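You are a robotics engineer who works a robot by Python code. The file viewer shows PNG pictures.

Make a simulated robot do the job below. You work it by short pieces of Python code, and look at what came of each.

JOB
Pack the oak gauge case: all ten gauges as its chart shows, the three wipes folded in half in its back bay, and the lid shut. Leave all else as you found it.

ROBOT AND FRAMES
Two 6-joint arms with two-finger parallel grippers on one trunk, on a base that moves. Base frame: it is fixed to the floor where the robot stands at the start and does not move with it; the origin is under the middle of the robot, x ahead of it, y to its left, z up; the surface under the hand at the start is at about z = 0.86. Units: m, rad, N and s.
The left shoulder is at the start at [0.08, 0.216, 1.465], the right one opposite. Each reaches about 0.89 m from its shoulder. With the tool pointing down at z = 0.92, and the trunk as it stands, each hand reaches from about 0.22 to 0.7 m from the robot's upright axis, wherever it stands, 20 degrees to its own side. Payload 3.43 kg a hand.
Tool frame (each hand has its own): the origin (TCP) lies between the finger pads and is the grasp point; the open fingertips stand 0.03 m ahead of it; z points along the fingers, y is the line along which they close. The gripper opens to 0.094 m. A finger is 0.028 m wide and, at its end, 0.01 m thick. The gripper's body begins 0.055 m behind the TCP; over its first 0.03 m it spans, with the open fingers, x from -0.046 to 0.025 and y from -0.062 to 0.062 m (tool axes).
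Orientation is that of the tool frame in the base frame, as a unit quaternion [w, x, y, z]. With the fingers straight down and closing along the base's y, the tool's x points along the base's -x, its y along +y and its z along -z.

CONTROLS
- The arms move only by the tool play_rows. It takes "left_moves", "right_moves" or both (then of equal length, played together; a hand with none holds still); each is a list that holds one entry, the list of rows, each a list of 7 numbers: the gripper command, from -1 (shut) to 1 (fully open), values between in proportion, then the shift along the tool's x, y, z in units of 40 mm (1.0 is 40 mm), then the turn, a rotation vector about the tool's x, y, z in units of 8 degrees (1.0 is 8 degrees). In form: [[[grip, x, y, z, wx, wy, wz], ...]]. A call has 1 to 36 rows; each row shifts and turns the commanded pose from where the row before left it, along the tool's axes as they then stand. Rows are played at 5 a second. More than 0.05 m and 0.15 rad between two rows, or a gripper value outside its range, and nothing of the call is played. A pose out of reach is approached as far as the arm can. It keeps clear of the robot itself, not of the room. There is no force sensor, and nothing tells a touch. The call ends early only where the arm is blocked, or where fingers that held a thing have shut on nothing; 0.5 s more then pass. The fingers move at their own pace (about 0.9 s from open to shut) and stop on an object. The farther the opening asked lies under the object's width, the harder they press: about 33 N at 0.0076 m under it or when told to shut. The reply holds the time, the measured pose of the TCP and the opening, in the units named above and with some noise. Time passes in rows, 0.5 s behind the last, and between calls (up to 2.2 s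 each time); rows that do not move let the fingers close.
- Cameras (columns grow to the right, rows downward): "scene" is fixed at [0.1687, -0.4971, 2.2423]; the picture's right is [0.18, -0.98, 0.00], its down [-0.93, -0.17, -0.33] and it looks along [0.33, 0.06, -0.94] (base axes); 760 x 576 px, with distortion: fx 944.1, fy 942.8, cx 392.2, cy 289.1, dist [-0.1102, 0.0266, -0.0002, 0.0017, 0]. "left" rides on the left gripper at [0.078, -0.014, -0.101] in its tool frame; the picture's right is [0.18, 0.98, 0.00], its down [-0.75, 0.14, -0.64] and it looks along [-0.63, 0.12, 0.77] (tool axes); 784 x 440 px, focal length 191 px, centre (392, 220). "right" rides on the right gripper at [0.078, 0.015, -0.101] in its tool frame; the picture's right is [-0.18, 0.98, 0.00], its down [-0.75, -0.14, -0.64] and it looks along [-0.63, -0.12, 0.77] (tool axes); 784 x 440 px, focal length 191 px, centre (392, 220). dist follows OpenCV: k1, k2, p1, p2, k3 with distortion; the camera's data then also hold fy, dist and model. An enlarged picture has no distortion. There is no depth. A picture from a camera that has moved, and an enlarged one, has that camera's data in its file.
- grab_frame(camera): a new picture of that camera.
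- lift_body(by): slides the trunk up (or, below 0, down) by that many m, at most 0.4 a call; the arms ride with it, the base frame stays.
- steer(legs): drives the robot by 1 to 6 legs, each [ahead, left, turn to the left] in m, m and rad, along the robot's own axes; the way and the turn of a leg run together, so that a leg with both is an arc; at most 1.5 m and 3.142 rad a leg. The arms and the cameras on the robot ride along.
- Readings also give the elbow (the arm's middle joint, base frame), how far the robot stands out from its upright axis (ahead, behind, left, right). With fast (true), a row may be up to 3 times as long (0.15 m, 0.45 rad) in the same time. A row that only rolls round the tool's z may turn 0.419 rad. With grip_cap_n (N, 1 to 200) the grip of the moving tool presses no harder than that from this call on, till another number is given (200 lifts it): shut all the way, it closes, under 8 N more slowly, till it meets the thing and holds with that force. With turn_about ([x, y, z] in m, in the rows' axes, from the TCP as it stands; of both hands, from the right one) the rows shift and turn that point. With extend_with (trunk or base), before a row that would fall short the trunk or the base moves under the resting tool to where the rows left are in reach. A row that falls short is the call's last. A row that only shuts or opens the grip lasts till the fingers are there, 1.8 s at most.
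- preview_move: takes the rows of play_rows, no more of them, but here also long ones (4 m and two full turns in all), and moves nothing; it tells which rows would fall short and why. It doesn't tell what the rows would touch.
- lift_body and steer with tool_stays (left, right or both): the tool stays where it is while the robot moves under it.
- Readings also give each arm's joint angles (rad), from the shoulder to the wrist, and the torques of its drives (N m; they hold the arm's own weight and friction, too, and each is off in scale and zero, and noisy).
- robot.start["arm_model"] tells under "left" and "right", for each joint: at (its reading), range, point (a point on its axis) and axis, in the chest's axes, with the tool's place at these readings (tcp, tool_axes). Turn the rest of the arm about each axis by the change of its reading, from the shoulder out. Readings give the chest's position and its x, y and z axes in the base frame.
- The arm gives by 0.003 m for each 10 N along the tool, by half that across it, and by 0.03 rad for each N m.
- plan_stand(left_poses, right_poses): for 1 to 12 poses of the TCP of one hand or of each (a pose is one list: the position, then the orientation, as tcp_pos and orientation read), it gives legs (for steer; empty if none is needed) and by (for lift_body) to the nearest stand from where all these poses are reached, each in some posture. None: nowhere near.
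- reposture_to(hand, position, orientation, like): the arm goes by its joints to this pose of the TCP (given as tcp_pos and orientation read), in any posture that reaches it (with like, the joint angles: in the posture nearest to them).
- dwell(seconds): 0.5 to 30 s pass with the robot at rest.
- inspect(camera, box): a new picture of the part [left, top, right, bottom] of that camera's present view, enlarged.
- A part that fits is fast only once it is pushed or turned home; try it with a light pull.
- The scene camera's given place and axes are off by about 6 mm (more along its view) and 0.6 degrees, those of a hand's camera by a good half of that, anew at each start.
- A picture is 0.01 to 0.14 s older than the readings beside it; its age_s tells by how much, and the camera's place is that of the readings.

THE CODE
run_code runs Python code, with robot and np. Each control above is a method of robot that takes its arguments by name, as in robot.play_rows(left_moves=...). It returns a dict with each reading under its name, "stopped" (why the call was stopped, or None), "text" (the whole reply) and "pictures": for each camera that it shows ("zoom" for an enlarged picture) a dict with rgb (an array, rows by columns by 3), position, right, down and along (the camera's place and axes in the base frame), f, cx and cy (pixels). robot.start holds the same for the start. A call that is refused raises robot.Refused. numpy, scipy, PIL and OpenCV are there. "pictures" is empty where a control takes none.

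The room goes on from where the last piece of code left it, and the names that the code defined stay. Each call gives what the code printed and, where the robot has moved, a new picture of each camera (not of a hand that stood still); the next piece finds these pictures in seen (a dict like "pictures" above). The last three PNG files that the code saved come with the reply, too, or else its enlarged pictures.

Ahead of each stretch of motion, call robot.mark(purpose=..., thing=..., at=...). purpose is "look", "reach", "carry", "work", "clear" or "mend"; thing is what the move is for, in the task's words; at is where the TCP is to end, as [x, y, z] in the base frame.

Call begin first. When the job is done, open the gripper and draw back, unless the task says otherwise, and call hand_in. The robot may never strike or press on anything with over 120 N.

Request:
begin()

```text
The code runs in /workdir/runs/start0.
t: 0.0
left_tcp_pos: [0.6406, -0.1164, 1.2156]
left_orientation: [-0.001, 0.0, 1.0, 0.0]
left_opening: 0.094
left_joint angles: [-0.534, 1.119, 0.0, 0.824, 0.0, -1.944, 0.534]
left_joint torques: [2.16, 26.57, 2.21, 4.39, -0.41, 0.48, 0.11]
left_elbow: [0.375, 0.041, 1.34]
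right_tcp_pos: [0.3442, -0.3873, 0.9981]
right_orientation: [0.003, 0.0, 1.0, -0.002]
right_opening: 0.094
right_joint angles: [0.578, -0.073, 0.0, 2.087, 0.0, -2.005, -0.576]
right_joint torques: [-1.01, 7.57, 0.37, 7.73, -0.1, 0.02, 0.11]
right_elbow: [0.089, -0.221, 1.101]
trunk travel left (down, up): [-0.796, 0.044]
robot x, y, heading: [0.0018, 0.0003, 0.002]
stands out: [0.69, 0.35, 0.31, 0.45]
chest position: [0.0003, -0.0002, 1.4646]
chest axes: [[1.0, 0.0, -0.0002], [0.0, 1.0, 0.0001], [0.0002, -0.0001, 1.0]]
at 0 s; pictures: scene, right, left
```

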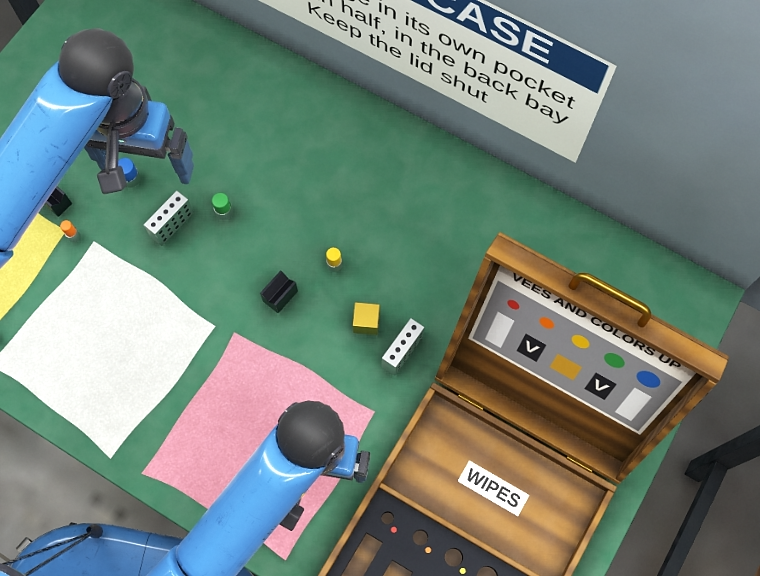

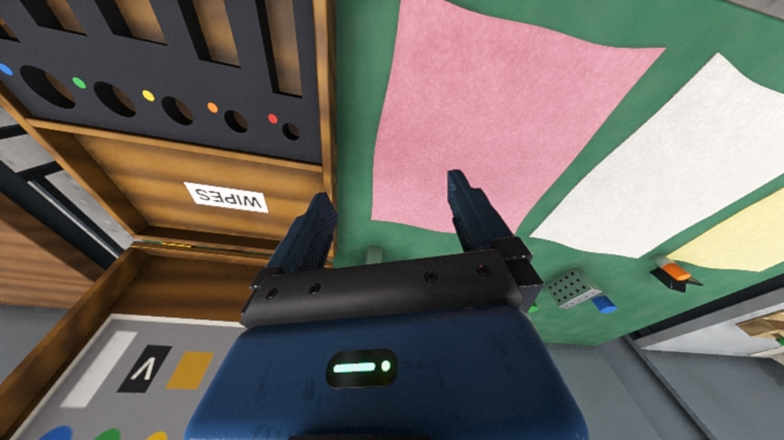

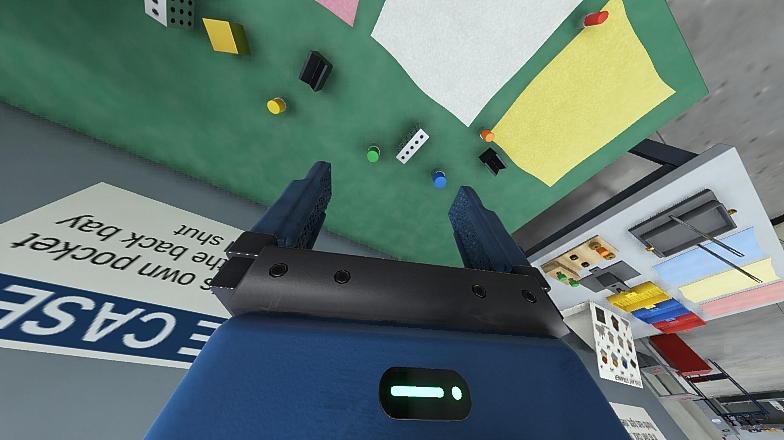

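```python
import json
print(robot.start.keys())
for k,v in robot.start.items():
    if k not in ('pictures','text'): print(k, v)
for c,p in robot.start['pictures'].items():
    print(c,{k:(v if k!='rgb' else v.shape) for k,v in p.items()})
print([m for m in dir(robot) if not m.startswith('_')])
r=robot.inspect(camera='scene',box=[440,230,740,470])
r=robot.inspect(camera='scene',box=[300,420,560,576])
r=robot.inspect(camera='right',box=[0,0,360,270])
```

```text
dict_keys(['stopped', 'text', 't', 'left_tcp_pos', 'left_orientation', 'left_opening', 'left_joint angles', 'left_joint torques', 'left_elbow', 'right_tcp_pos', 'right_orientation', 'right_opening', 'right_joint angles', 'right_joint torques', 'right_elbow', 'trunk travel left (down, up)', 'robot x, y, heading', 'stands out', 'chest position', 'chest axes', 'pictures', 'arm_model'])
stopped None
t 0.0
left_tcp_pos [0.6406, -0.1164, 1.2156]
left_orientation [-0.001, 0.0, 1.0, 0.0]
left_opening 0.094
left_joint angles [-0.534, 1.119, 0.0, 0.824, 0.0, -1.944, 0.534]
left_joint torques [2.16, 26.57, 2.21, 4.39, -0.41, 0.48, 0.11]
left_elbow [0.375, 0.041, 1.34]
right_tcp_pos [0.3442, -0.3873, 0.9981]
right_orientation [0.003, 0.0, 1.0, -0.002]
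right_opening 0.094
right_joint angles [0.578, -0.073, 0.0, 2.087, 0.0, -2.005, -0.576]
right_joint torques [-1.01, 7.57, 0.37, 7.73, -0.1, 0.02, 0.11]
right_elbow [0.089, -0.221, 1.101]
trunk travel left (down, up) [-0.796, 0.044]
robot x, y, heading [0.0018, 0.0003, 0.002]
stands out [0.69, 0.35, 0.31, 0.45]
chest position [0.0003, -0.0002, 1.4646]
chest axes [[1.0, 0.0, -0.0002], [0.0, 1.0, 0.0001], [0.0002, -0.0001, 1.0]]
arm_model {'left': {'at': [-0.53459, 1.11945, 0.0, 0.8231, 0.00052, -1.94465, 0.53425], 'range': [[-1.8675, 1.8675], [-1.15192, 2.16421], [0.0, 0.0], [0.03491, 2.56563], [-2.86234, 2.86234], [-2.00713, 2.00713], [-3.00197, 3.00197]], 'point': [[0.0796, 0.2158, 0.1021], [0.0797, 0.2158, 0.0002], [0.1639, 0.1659, -0.0472], [0.3742, 0.0414, -0.1245], [0.4673, -0.0137, -0.122], [0.6403, -0.1162, -0.0435], [0.6402, -0.1162, -0.1135]], 'axis': [[-0.0002, 0.0001, 1.0], [-0.5095, -0.8605, 0.0], [0.0, 0.0, 0.0], [-0.5095, -0.8605, 0.0], [-0.8016, 0.4746, -0.3636], [-0.5097, -0.8604, 0.0004], [0.0017, -0.0005, 1.0]], 'slides': [False, False, False, False, False, False, False], 'tcp': [0.64, -0.1161, -0.2485], 'tool_axes': [[-1.0, 0.0006, 0.0017], [0.0006, 1.0, 0.0005], [-0.0017, 0.0005, -1.0]]}, 'right': {'at': [0.57683, -0.07365, 0.0, 2.08776, 0.00087, -2.00538, -0.57666], 'range': [[-1.8675, 1.8675], [-1.15192, 2.16421], [0.0, 0.0], [0.03491, 2.56563], [-2.86234, 2.86234], [-2.00713, 2.00713], [-3.00197, 3.00197]], 'point': [[0.0796, -0.2155, 0.1021], [0.0797, -0.2155, 0.0003], [0.073, -0.2111, -0.1082], [0.0883, -0.2211, -0.3639], [0.1786, -0.2798, -0.3537], [0.3421, -0.3862, -0.2611], [0.3426, -0.3865, -0.331]], 'axis': [[0.0002, -0.0001, -1.0], [-0.5454, -0.8382, 0.0], [0.0, 0.0, 0.0], [-0.5454, -0.8382, 0.0], [0.757, -0.4926, 0.4292], [-0.5451, -0.8384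, -0.0008], [0.0079, -0.0042, -1.0]], 'slides': [False, False, False, False, False, False, False], 'tcp': [0.3437, -0.3871, -0.466], 'tool_axes': [[-1.0, -0.0001, -0.0079], [-0.0001, 1.0, -0.0042], [0.0079, -0.0042, -1.0]]}}
scene {'position': array([ 0.1687, -0.4971,  2.2423]), 'right': array([ 0.1808, -0.9835,  0.    ]), 'down': array([-0.9278, -0.1706, -0.3319]), 'along': array([ 0.3264,  0.06  , -0.9433]), 'f': 944.1, 'cx': 392.2, 'cy': 289.1, 'fy': 942.8, 'dist': array([-0.1102,  0.0266, -0.0002,  0.0017,  0.    ]), 'model': 'radial', 'age_s': 0.033, 'rgb': (576, 760, 3)}
right {'position': array([ 0.2663, -0.3718,  1.0989]), 'right': array([ 0.1845,  0.9828, -0.0021]), 'down': array([ 0.7478, -0.139 ,  0.6493]), 'along': array([ 0.6379, -0.1214, -0.7606]), 'f': 190.6, 'cx': 392.0, 'cy': 220.0, 'age_s': 0.024, 'rgb': (440, 784, 3)}
left {'position': array([ 0.5632, -0.1312,  1.3166]), 'right': array([-1.829e-01,  9.831e-01,  9.000e-04]), 'down': array([0.7541, 0.1397, 0.6418]), 'along': array([ 0.6308,  0.118 , -0.7669]), 'f': 190.6, 'cx': 392.0, 'cy': 220.0, 'age_s': 0.029, 'rgb': (440, 784, 3)}
['Refused', 'start']
at 0 s; pictures: 002_zoom.png, 003_zoom.png, 004_zoom.png
```

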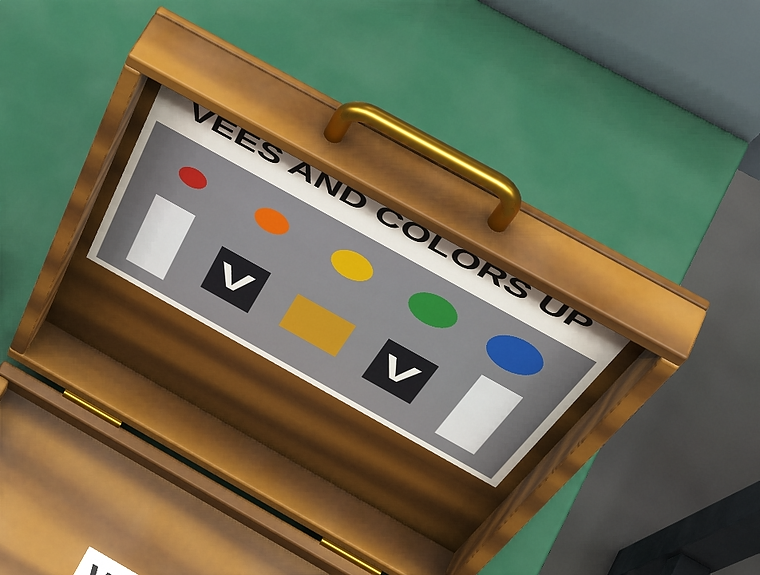

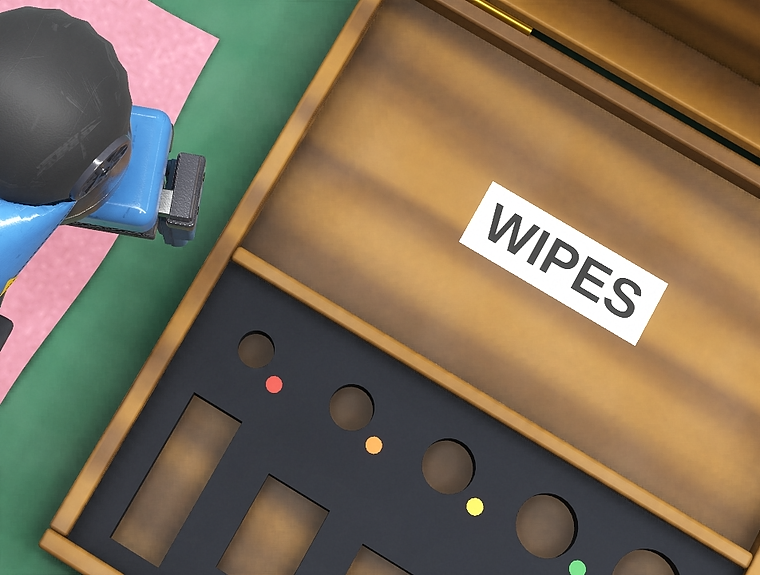

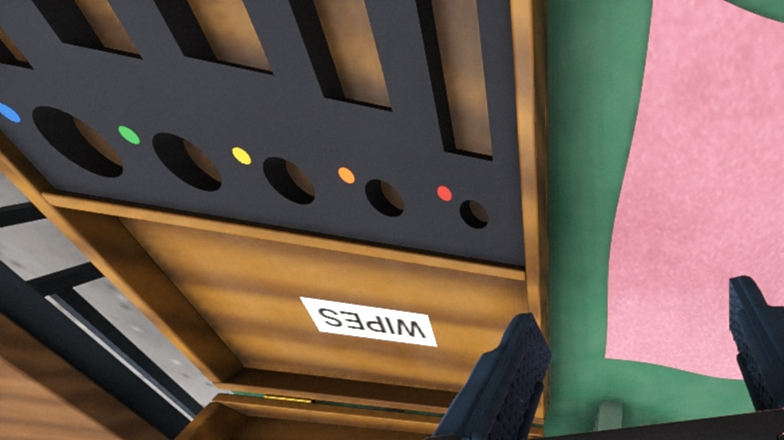

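```python
import cv2, os
from PIL import Image
S0=robot.start['pictures']
Z={}
def insp(cam,box,name=None):
    r=robot.inspect(camera=cam,box=box)
    p=r['pictures']['zoom']
    if name: Z[name]=p
    return p
p=insp('scene',[0,130,260,326],'a')
print({k:(v if k!='rgb' else v.shape) for k,v in p.items()})
insp('scene',[240,220,440,390],'b')
insp('left',[340,0,720,213],'c')
```

```text
{'position': array([ 0.1687, -0.4971,  2.2423]), 'right': array([ 0.1808, -0.9835,  0.    ]), 'down': array([-0.9278, -0.1706, -0.3319]), 'along': array([ 0.3264,  0.06  , -0.9433]), 'f': 2663.8, 'cx': 1134.1, 'cy': 464.1, 'age_s': 0.033, 'rgb': (575, 760, 3)}
at 0 s; pictures: 005_zoom.png, 006_zoom.png, 007_zoom.png
```

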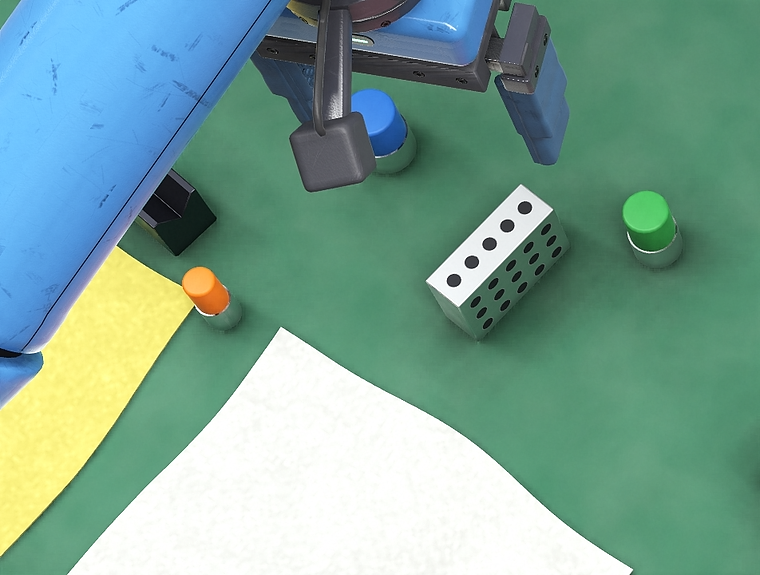

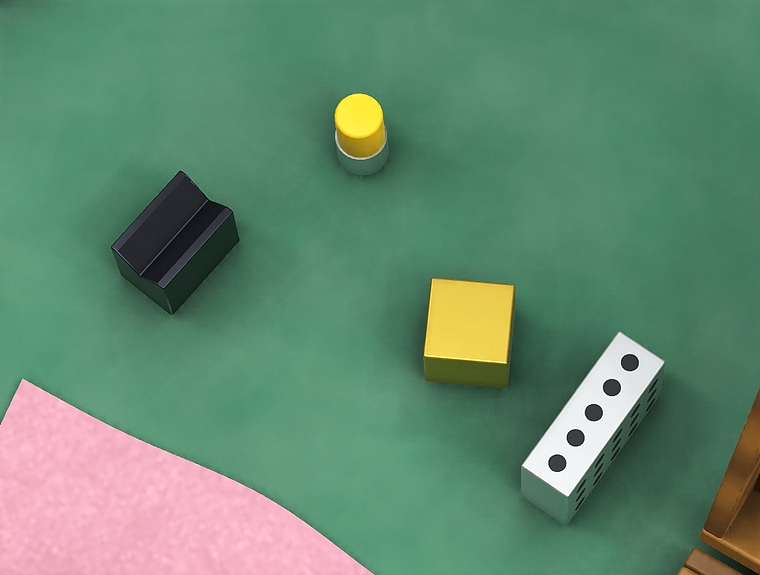

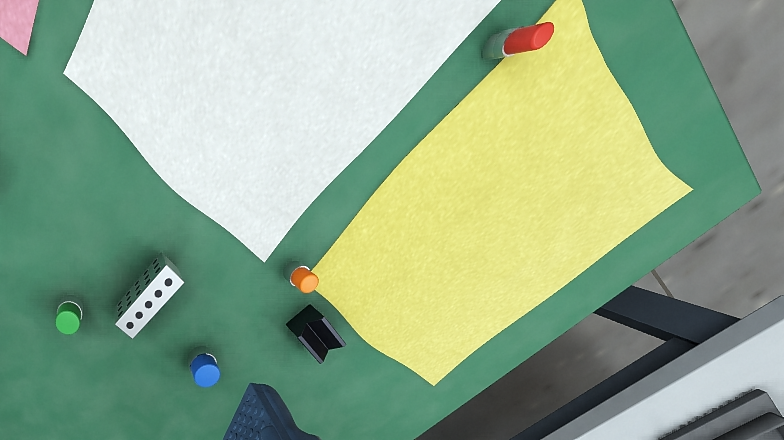

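```python
from scipy.spatial.transform import Rotation as Rot
from PIL import ImageDraw
np.set_printoptions(precision=4,suppress=True,linewidth=160)
def camR(p):
    R=np.stack([p['right'],p['down'],p['along']],1).astype(float)
    u,s,vt=np.linalg.svd(R); return u@vt
def proj(p,X):
    X=np.asarray(X,float); c=(X-p['position'])@camR(p)
    x=c[...,0]/c[...,2]; y=c[...,1]/c[...,2]
    if 'dist' in p and p['dist'] is not None:
        k1,k2,p1,p2,k3=p['dist']; r2=x*x+y*y; k=1+k1*r2+k2*r2*r2+k3*r2**3
        x,y=x*k+2*p1*x*y+p2*(r2+2*x*x), y*k+p1*(r2+2*y*y)+2*p2*x*y
    uv=np.stack([p['f']*x+p['cx'],p.get('fy',p['f'])*y+p['cy']],-1)
    uv[c[...,2]<=0]=-1e4
    return uv
def ray(p,uv):
    uv=np.asarray(uv,float)
    x=(uv[...,0]-p['cx'])/p['f']; y=(uv[...,1]-p['cy'])/p.get('fy',p['f'])
    if 'dist' in p and p['dist'] is not None:
        k1,k2,p1,p2,k3=p['dist']; x0,y0=x,y
        for i in range(20):
            r2=x*x+y*y; k=1+k1*r2+k2*r2*r2+k3*r2**3
            x,y=(x0-(2*p1*x*y+p2*(r2+2*x*x)))/k,(y0-(p1*(r2+2*y*y)+2*p2*x*y))/k
    d=np.stack([x,y,np.ones_like(x)],-1)@camR(p).T
    return d/np.linalg.norm(d,axis=-1,keepdims=True)
def onz(p,uv,z):
    d=ray(p,uv); t=(z-p['position'][2])/d[...,2]
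    return p['position']+d*t[...,None]
def tri(obs):
    A=np.zeros((3,3));b=np.zeros(3)
    for p,uv in obs:
        d=ray(p,uv);M=np.eye(3)-np.outer(d,d);A+=M;b+=M@p['position']
    X=np.linalg.solve(A,b)
    res=[np.linalg.norm(np.cross(X-p['position'],ray(p,uv))) for p,uv in obs]
    return X,np.array(res)
def ortho(p,z,xr,yr,res=0.001,grid=0.05,name=None):
    xs=np.arange(xr[1],xr[0],-res); ys=np.arange(yr[1],yr[0],-res)
    Xg,Yg=np.meshgrid(xs,ys,indexing='ij')
    uv=proj(p,np.stack([Xg,Yg,np.full_like(Xg,z)],-1)).astype(np.float32)
    im=cv2.remap(np.ascontiguousarray(p['rgb']),uv[...,0]-0.5,uv[...,1]-0.5,cv2.INTER_CUBIC)
    if grid:
        ov=im.copy()
        for x in np.arange(np.ceil(xr[0]/grid)*grid,xr[1],grid):
            r=int(round((xr[1]-x)/res)); cv2.line(ov,(0,r),(im.shape[1],r),(255,255,255),1)
        for y in np.arange(np.ceil(yr[0]/grid)*grid,yr[1],grid):
            c=int(round((yr[1]-y)/res)); cv2.line(ov,(c,0),(c,im.shape[0]),(255,255,255),1)
        im=cv2.addWeighted(im,0.75,ov,0.25,0)
        for x in np.arange(np.ceil(xr[0]/grid)*grid,xr[1],grid):
            r=int(round((xr[1]-x)/res)); cv2.putText(im,'%.2f'%x,(2,r-2),0,0.35,(255,0,0),1)
        for y in np.arange(np.ceil(yr[0]/grid)*grid,yr[1],grid):
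            c=int(round((yr[1]-y)/res)); cv2.putText(im,'%.2f'%y,(c+2,10),0,0.35,(255,0,0),1)
    if name: Image.fromarray(im).save(name)
    return im
ortho(S0['scene'],0.86,(0,1.0),(-1.0,0.4),0.00125,0.1,'o1.png')
ortho(S0['left'],0.86,(0,1.0),(-1.0,0.4),0.00125,0.1,'o2.png')
ortho(S0['right'],0.86,(0,1.0),(-1.0,0.4),0.00125,0.1,'o3.png');
```

```text
at 0 s; pictures: o1.png, o2.png, o3.png
```

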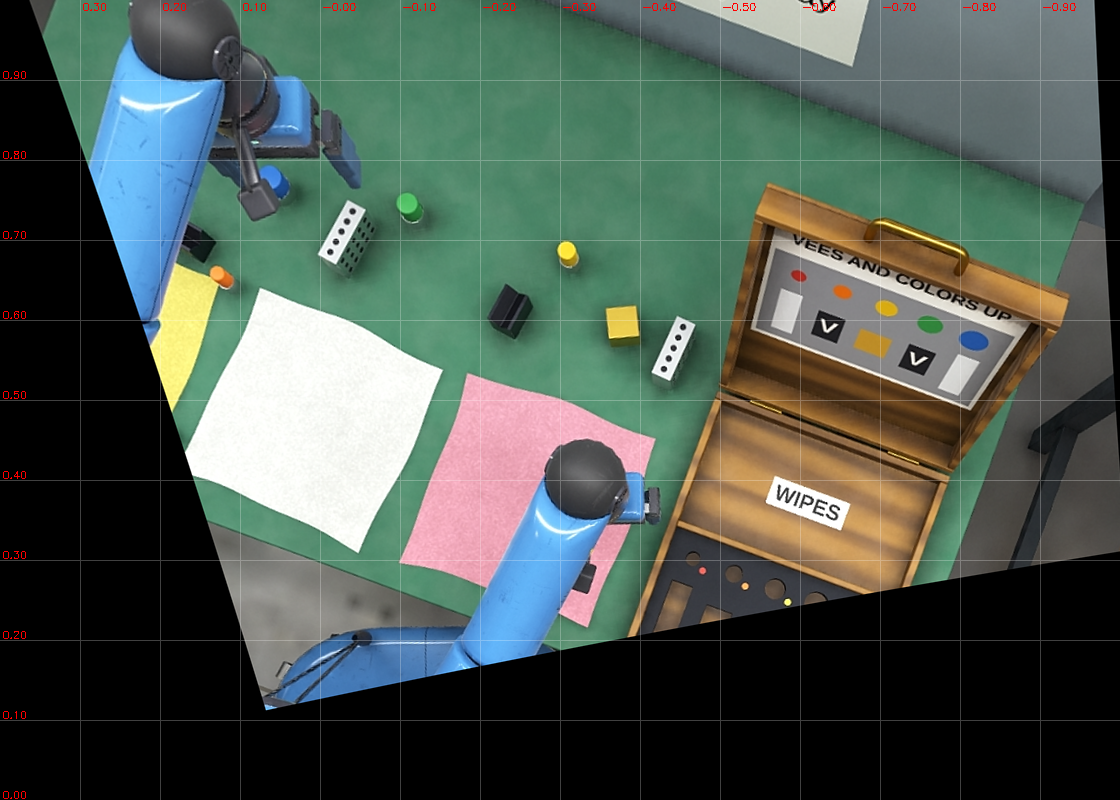

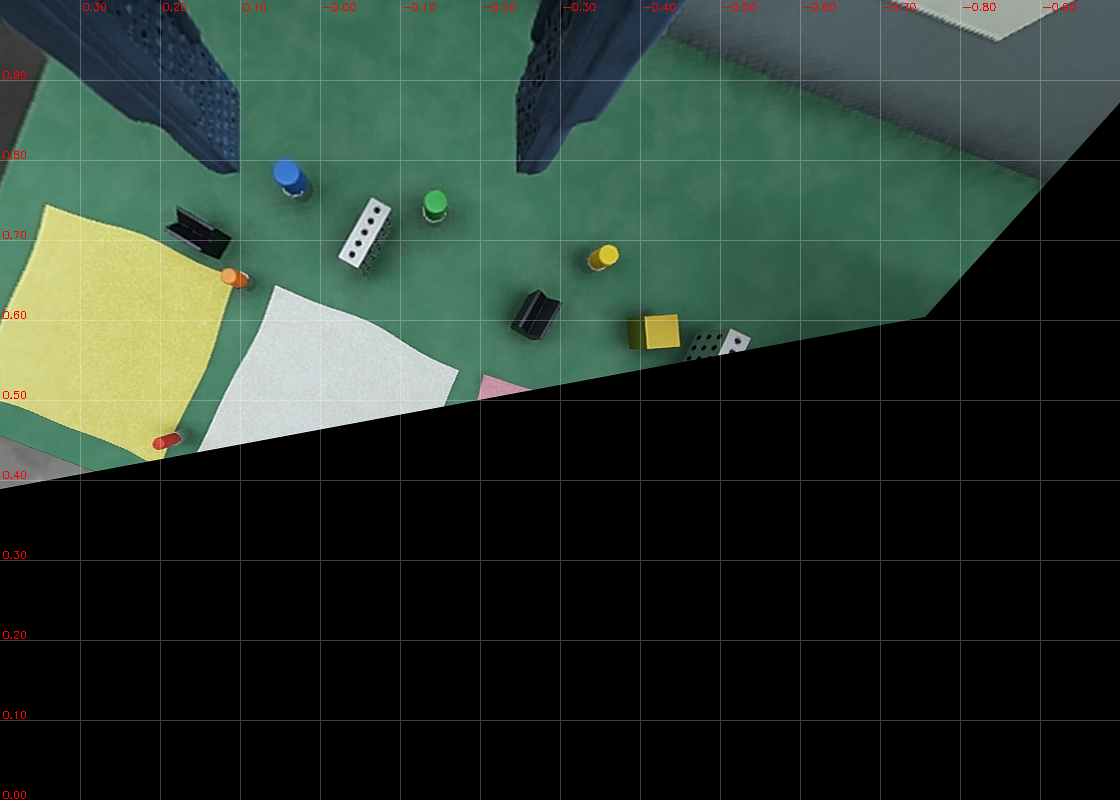

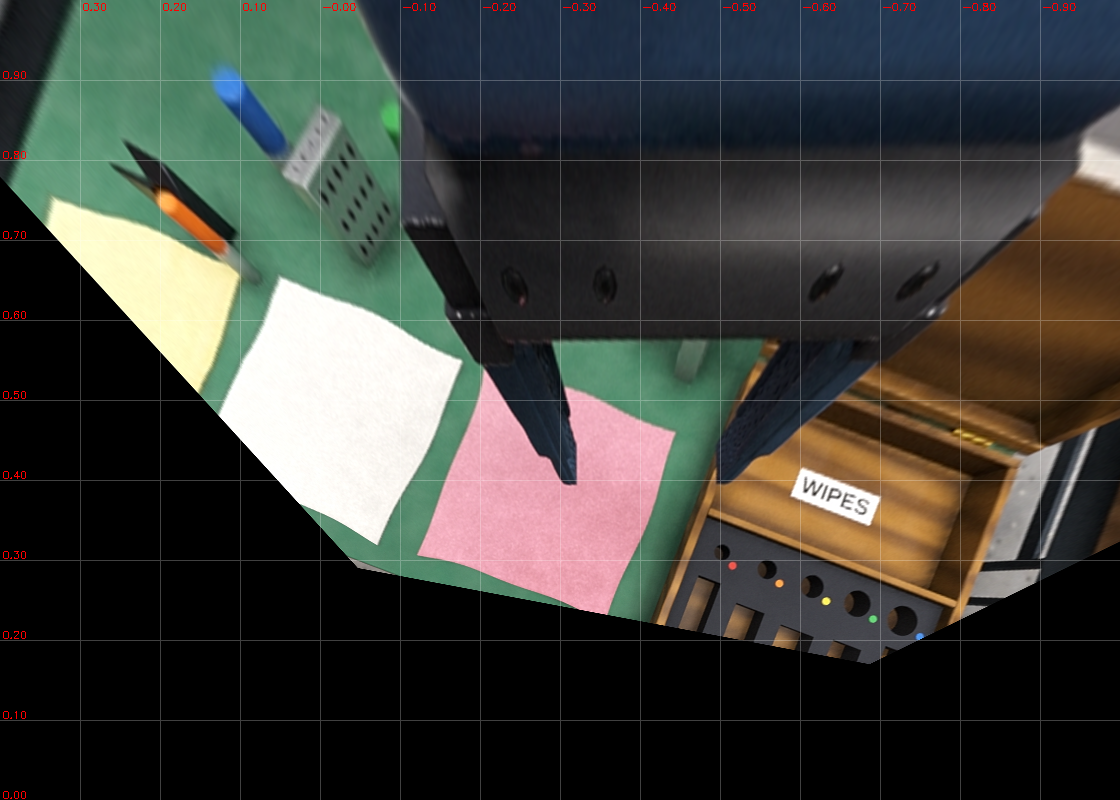

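```python
insp('scene',[230,0,630,180],'sign')
insp('left',[0,170,300,400],'signL')
insp('right',[0,290,260,440],'chartR');
```

```text
at 0 s; pictures: 008_zoom.png, 009_zoom.png, 010_zoom.png
```

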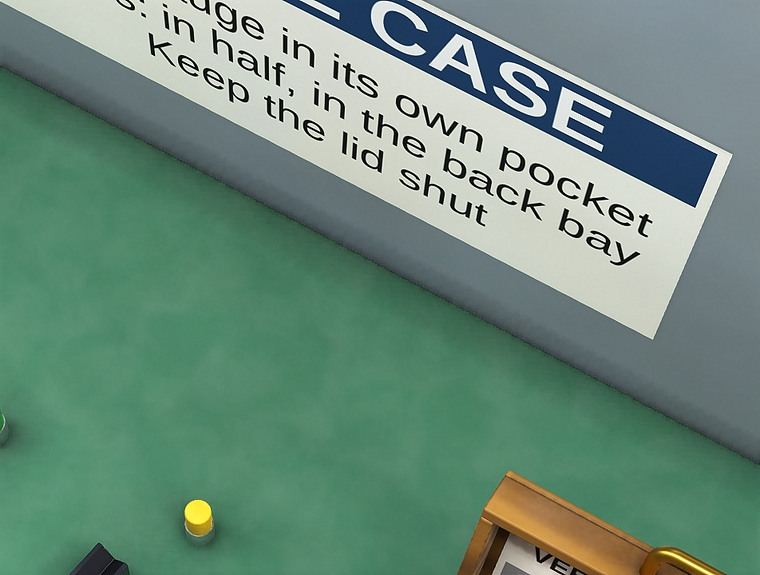

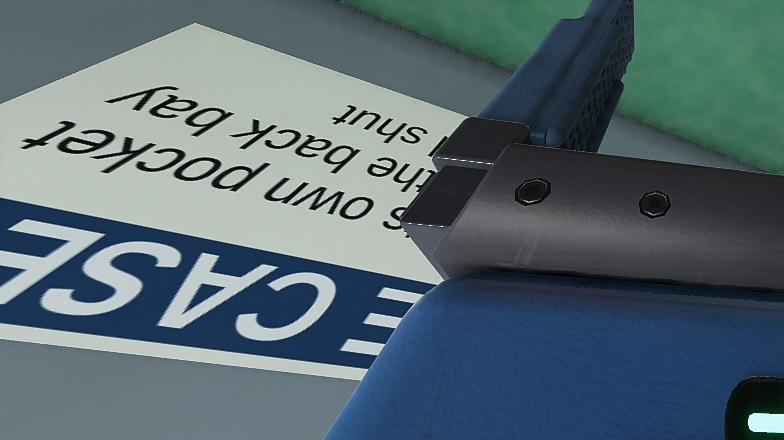

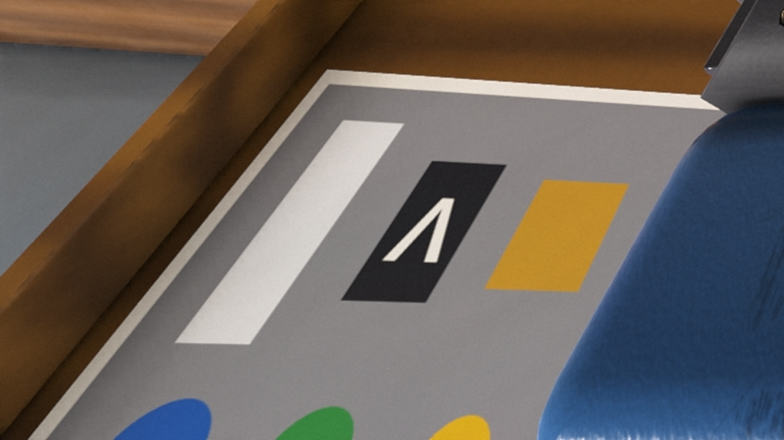

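```python
insp('scene',[320,285,447,381],'s_brass')
insp('left',[130,0,350,124],'l_brass')
insp('right',[500,230,720,354],'r_far');
```

```text
at 0 s; pictures: 011_zoom.png, 012_zoom.png, 013_zoom.png
```

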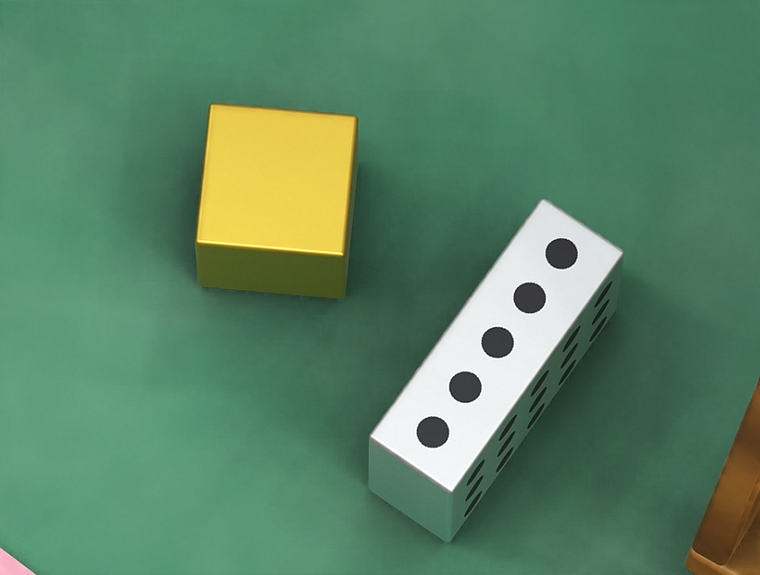

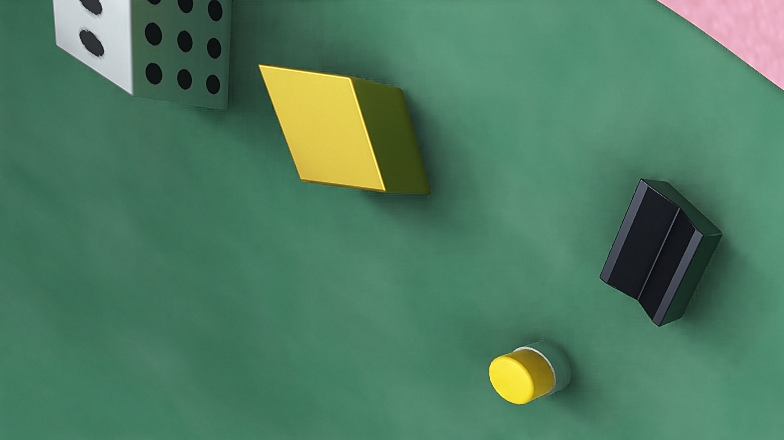

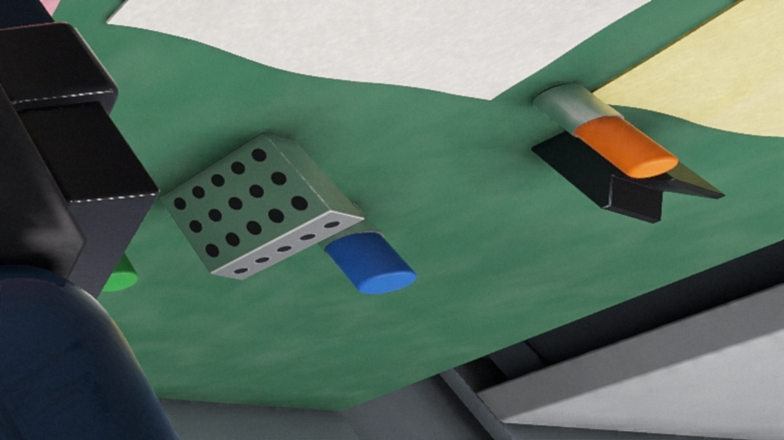

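```python
import time
t0=time.time(); p=insp('right',[200,60,331,133.5],'r_red'); print(time.time()-t0,{k:(v if k!='rgb' else v.shape) for k,v in p.items()})
r=robot.grab_frame(camera='right'); print(r['text']); print(r.keys())
r=robot.preview_move(right_moves=[[[1,-5,0,0,0,0,0]]]); print(r['text']); print(r.keys())
print(os.listdir('.'), os.cpu_count())
```

```text
0.7588400840759277 {'position': array([ 0.2663, -0.3718,  1.0989]), 'right': array([ 0.1845,  0.9828, -0.0021]), 'down': array([ 0.7478, -0.139 ,  0.6493]), 'along': array([ 0.6379, -0.1214, -0.7606]), 'f': 1140.9, 'cx': 1149.1, 'cy': 957.6, 'age_s': 0.024, 'rgb': (440, 784, 3)}
taken
dict_keys(['stopped', 'text', 'taken', 'pictures'])
every row is in reach
dict_keys(['stopped', 'text', 'every row is in reach', 'pictures'])
['o3.png', 'now.json', '.link', '.new', '.mark', '.shown', 'o1.png', 'printed.txt', 'o2.png', 'pics'] 2
at 0 s; pictures: scene, 014_zoom.png
```

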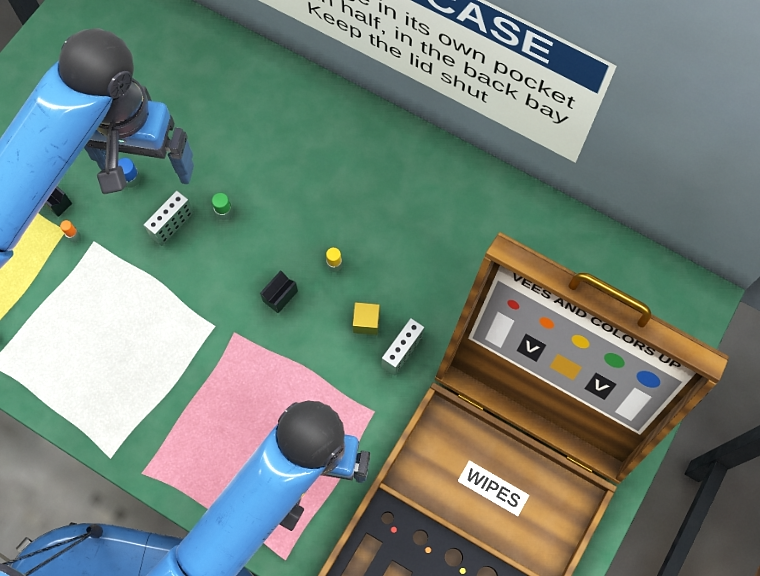

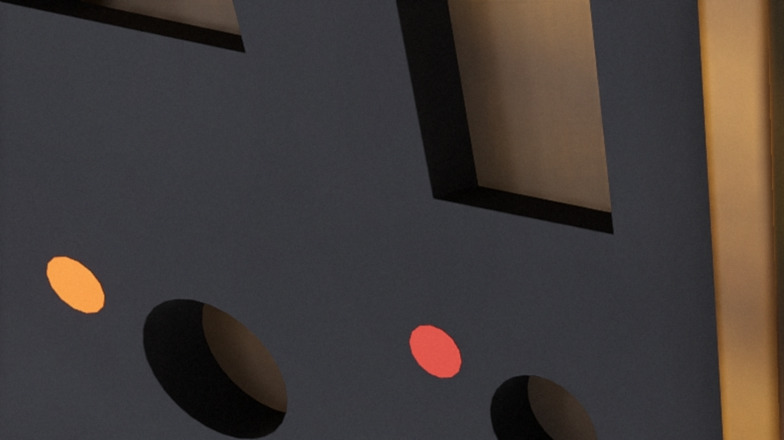

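```python
def mosaic(cam,zoom,box=None):
    W,H=(760,576) if cam=='scene' else (784,440)
    if box is None: box=[0,0,W,H]
    tw,th=W/zoom,H/zoom
    nx=int(np.ceil((box[2]-box[0]-tw)/(tw*0.94)-1e-6))+1; ny=int(np.ceil((box[3]-box[1]-th)/(th*0.94)-1e-6))+1
    nx=max(nx,1);ny=max(ny,1)
    xs=np.linspace(box[0],max(box[2]-tw,box[0]),nx); ys=np.linspace(box[1],max(box[3]-th,box[1]),ny)
    xs=np.clip(xs,0,W-tw); ys=np.clip(ys,0,H-th)
    tiles=[insp(cam,[float(x),float(y),float(min(x+tw,W)),float(min(y+th,H))]) for y in ys for x in xs]
    f=(944.1 if cam=='scene' else 190.6)*zoom
    lo=np.min([[-t['cx']/t['f'],-t['cy']/t['f']] for t in tiles],0)
    hi=np.max([[(t['rgb'].shape[1]-t['cx'])/t['f'],(t['rgb'].shape[0]-t['cy'])/t['f']] for t in tiles],0)
    cx,cy=-lo*f; w,h=np.ceil((hi-lo)*f).astype(int)
    acc=np.zeros((h,w,3),np.float32); ws=np.zeros((h,w),np.float32)
    for t in tiles:
        s=f/t['f']; M=np.array([[s,0,cx-s*t['cx']+0.5*s-0.5],[0,s,cy-s*t['cy']+0.5*s-0.5]])
        hh,ww=t['rgb'].shape[:2]
        wt=np.minimum.outer(np.minimum(np.arange(hh),np.arange(hh)[::-1]),np.minimum(np.arange(ww),np.arange(ww)[::-1])).astype(np.float32).clip(0,12)+0.01
        a=cv2.warpAffine(np.ascontiguousarray(t['rgb']),M,(int(w),int(h)),flags=cv2.INTER_LINEAR,borderMode=cv2.BORDER_REPLICATE).astype(np.float32)
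        b=cv2.warpAffine(wt,M,(int(w),int(h)))
        acc+=a*b[...,None]; ws+=b
    im=(acc/np.maximum(ws,1e-6)[...,None]).clip(0,255).astype(np.uint8)
    P={k:np.mean([t[k] for t in tiles],0) for k in('position','right','down','along')}
    P.update(f=f,cx=cx,cy=cy,rgb=im,cam=cam)
    return P
M={}
t0=time.time()
M['s0']=mosaic('scene',4); print(time.time()-t0)
M['r0']=mosaic('right',5,[0,0,784,440]); print(time.time()-t0)
M['l0']=mosaic('left',5,[100,0,730,220]); print(time.time()-t0)
for k in M:
    im=Image.fromarray(M[k]['rgb']); print(k,im.size,M[k]['cx'],M[k]['cy']); im.thumbnail((1500,1100)); im.save(k+'.png')
```

```text
26.04887843132019
53.663901567459106
63.664021253585815
s0 (3131, 2381) 1620.2260971918615 1194.240726416681
r0 (3920, 2200) 1959.5887536718421 1099.769198489299
l0 (3150, 1100) 1459.6936634494334 1099.769198489299
at 0 s; pictures: s0.png, r0.png, l0.png
```

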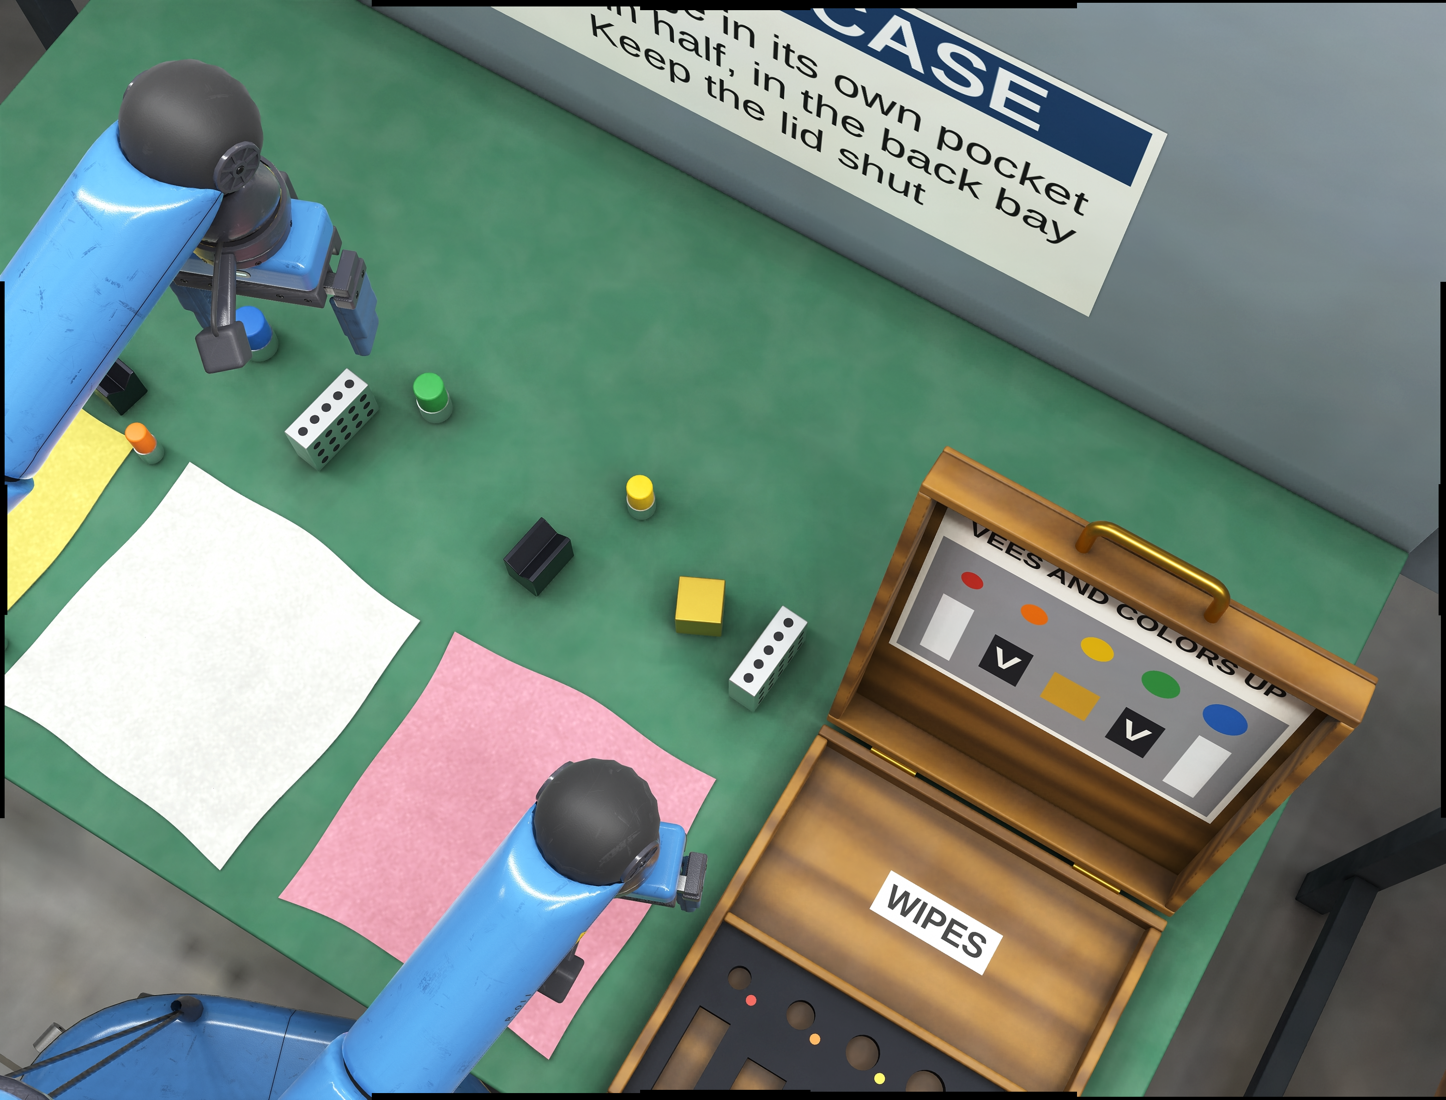

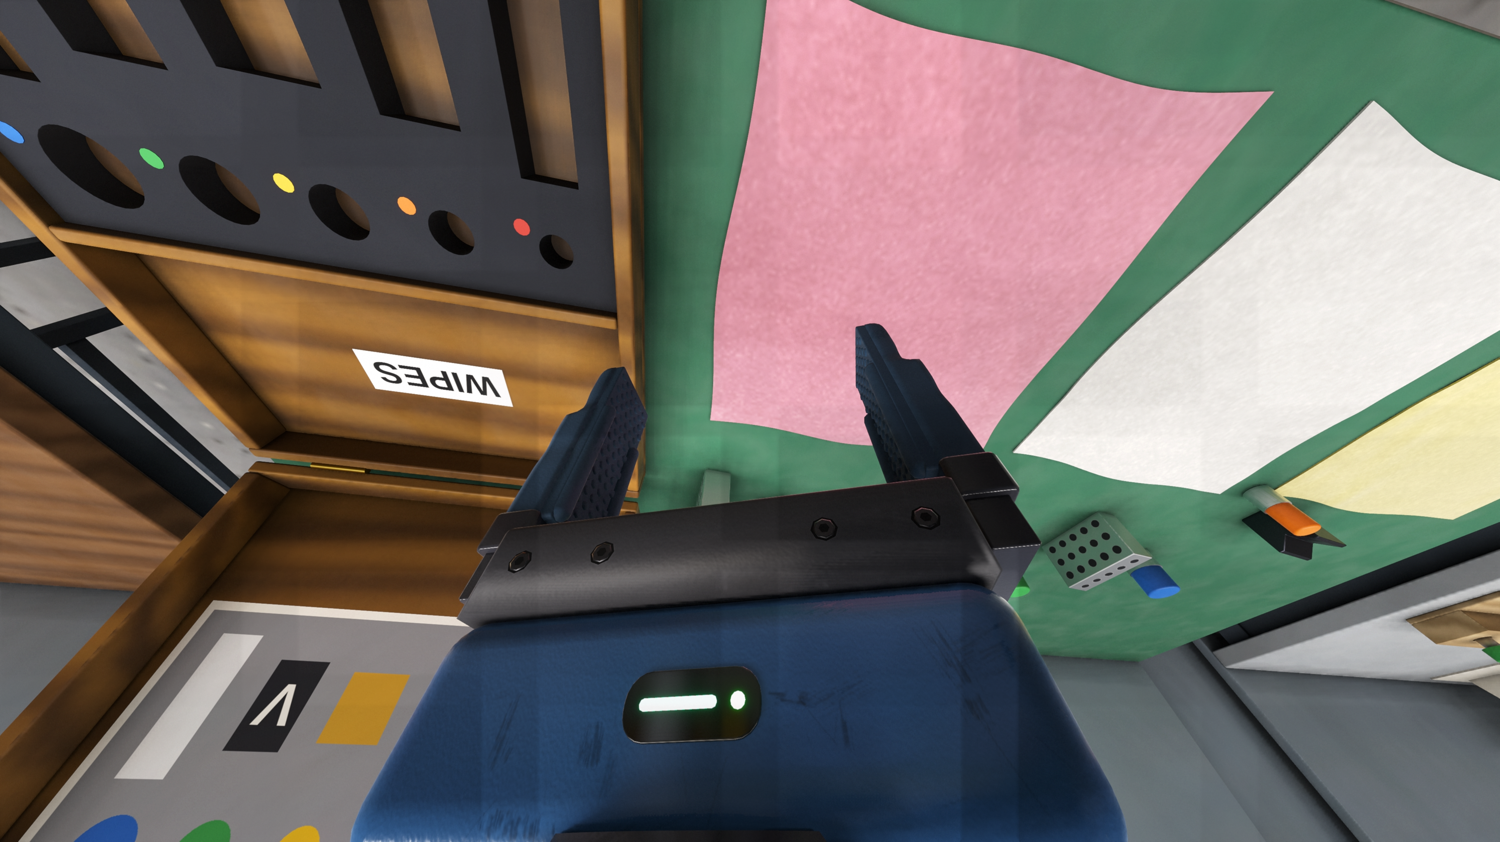

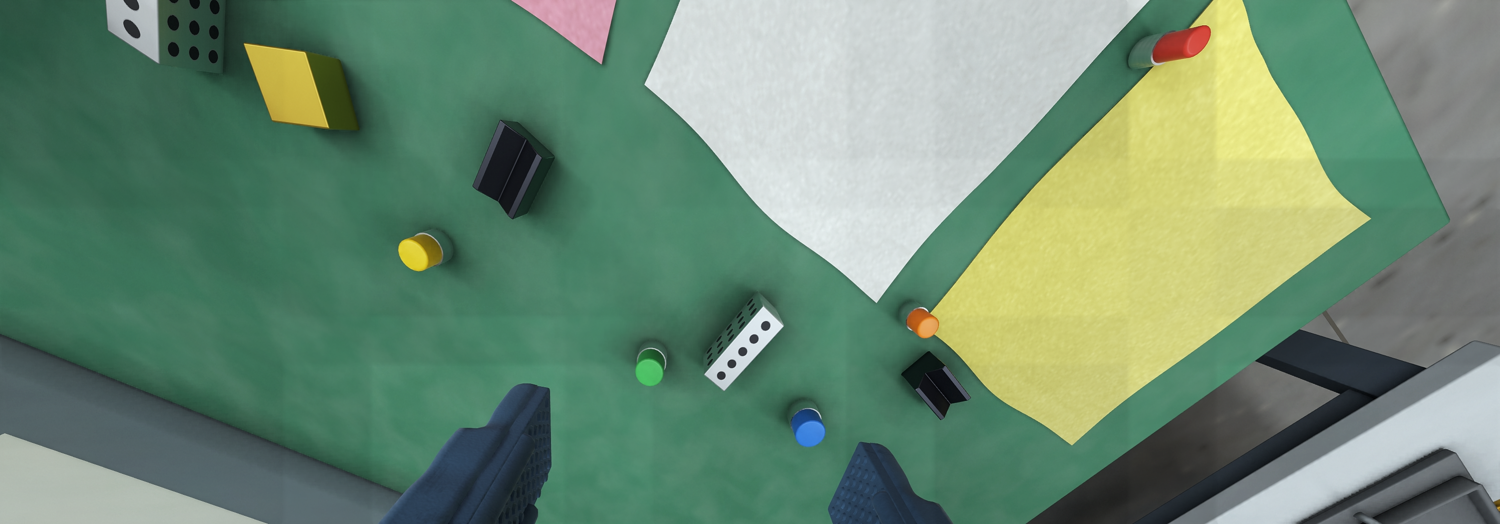

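```python
from scipy.optimize import least_squares
def blob(p,uv,rad=30,tol=None):
    im=p['rgb']; x,y=int(uv[0]),int(uv[1])
    x0,y0=max(x-rad,0),max(y-rad,0)
    c=cv2.GaussianBlur(im[y0:y+rad,x0:x+rad],(0,0),0.8).astype(np.float32)
    col=c[y-y0-1:y-y0+2,x-x0-1:x-x0+2].reshape(-1,3).mean(0)
    d=np.linalg.norm(c-col,axis=-1)
    if tol is None: tol=0.5*np.percentile(d,75)
    n,lab=cv2.connectedComponents((d<tol).astype(np.uint8))
    m=lab==lab[y-y0,x-x0]; yy,xx=np.nonzero(m)
    return np.array([xx.mean()+x0+0.5,yy.mean()+y0+0.5])
def corner(p,uv,win=7):
    im=p['rgb']; x,y=int(uv[0]),int(uv[1]); rad=3*win+8
    x0,y0=max(x-rad,0),max(y-rad,0)
    c=im[y0:y+rad,x0:x+rad].astype(np.float32)
    f=c.reshape(-1,3); f=f-f.mean(0); v=np.linalg.svd(f,full_matrices=False)[2][0]
    g=cv2.GaussianBlur((c@v).astype(np.float32),(0,0),0.8)
    pt=np.array([[[uv[0]-x0-0.5,uv[1]-y0-0.5]]],np.float32)
    cv2.cornerSubPix(g,pt,(win,win),(-1,-1),(3,50,0.01))
    return pt[0,0].astype(float)+[x0+0.5,y0+0.5]
def sheet(items,name,rad=24,sc=3,cols=10):
    T=[]
    for p,uv,lab in items:
        Mx=np.array([[sc,0,sc*(rad-uv[0]+0.5)-0.5],[0,sc,sc*(rad-uv[1]+0.5)-0.5]],float)
        t=cv2.warpAffine(p['rgb'],Mx,(2*rad*sc,2*rad*sc),flags=cv2.INTER_CUBIC)
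        c=rad*sc
        for a,b in(((c-12,c),(c-3,c)),((c+3,c),(c+12,c)),((c,c-12),(c,c-3)),((c,c+3),(c,c+12))): cv2.line(t,a,b,(255,0,255),1)
        cv2.putText(t,lab,(2,12),0,0.42,(0,255,255),1); T.append(t)
    while len(T)%cols: T.append(np.zeros_like(T[0]))
    Image.fromarray(np.vstack([np.hstack(T[i:i+cols]) for i in range(0,len(T),cols)])).save(name)
OBS={}
def pick(key,sc,d,show=True):
    it=[]
    for n,(u,v,kind) in d.items():
        uv=np.array([u,v],float)*sc
        if kind=='c': uv=corner(M[key],uv)
        elif kind=='b': uv=blob(M[key],uv)
        elif kind=='B': uv=blob(M[key],uv,70,22)
        OBS[(key,n)]=uv; it.append((M[key],uv,n))
    if show: sheet(it,'pk_'+key+'.png')
pick('s0',3131/1446,dict(W1=(189.5,462.5,'c'),W2=(420,620,'c'),W3=(220,870,'c'),P1=(455,632,'c'),P2=(716,779,'c'),P3=(279,898,'c'),P4=(549,1059,'c'),
 dR=(751,1000,'b'),dO=(815,1039,'b'),dY=(879.5,1078,'b'),Lfl=(891,871,'c'),Lfr=(1003,935,'c'),Lnr=(985,975,'c'),Lnl=(869.5,907,'c'),
 B4=(349,384,'b'),B2=(326,408,'b'),B0=(303,431,'b'),A4=(788,623,'b'),A2=(768,650,'b'),A0=(748,678,'b'),
 Cfl=(680,576,'c'),Cfr=(725,579,'c'),tY=(639.5,488,'B'),tG=(428,386,'B'),tO=(138,433,'B'),Kr=(1195,798,'c'),Kv=(1145,758,'c'),Kc=(1209,823,'c')))
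pick('r0',3920/1500,dict(P2=(711,419,'c'),P3=(1274,91,'c'),W2=(1013,452,'c'),W3=(1374,100,'c'),W1=(1222,493,'c'),dR=(522,227,'b'),dO=(406.5,205.5,'b'),dY=(283.5,182.5,'b'),dG=(151.5,158.5,'B'),
 Lnr=(352,349,'c'),Lnl=(503,369,'c'),Lfl=(513,407,'c'),Lfr=(376,389,'c'),B0=(1133,561,'b'),B4=(1087,584,'b'),B2=(1109,573,'b'),Kr=(222,634,'c'),Kv=(282,660,'c'),Kc=(214,601,'c')))
pick('l0',2.1,dict(P1=(602,64,'c'),W2=(644,85,'c'),W1=(877,303,'c'),Y1=(1072,445,'c'),Y4=(1372,218,'c'),B0=(766,326,'b'),B2=(743,352,'b'),B4=(721,376,'b'),A4=(132,32,'B'),
 Cfl=(329,128,'c'),Cfr=(272,121,'c'),tY=(416,254,'B'),tG=(650,372,'B'),tO=(925,325,'B'),tB=(809,431,'B'),tR=(1197,41,'B')))
```

```text
at 0 s; pictures: pk_s0.png, pk_r0.png, pk_l0.png
```

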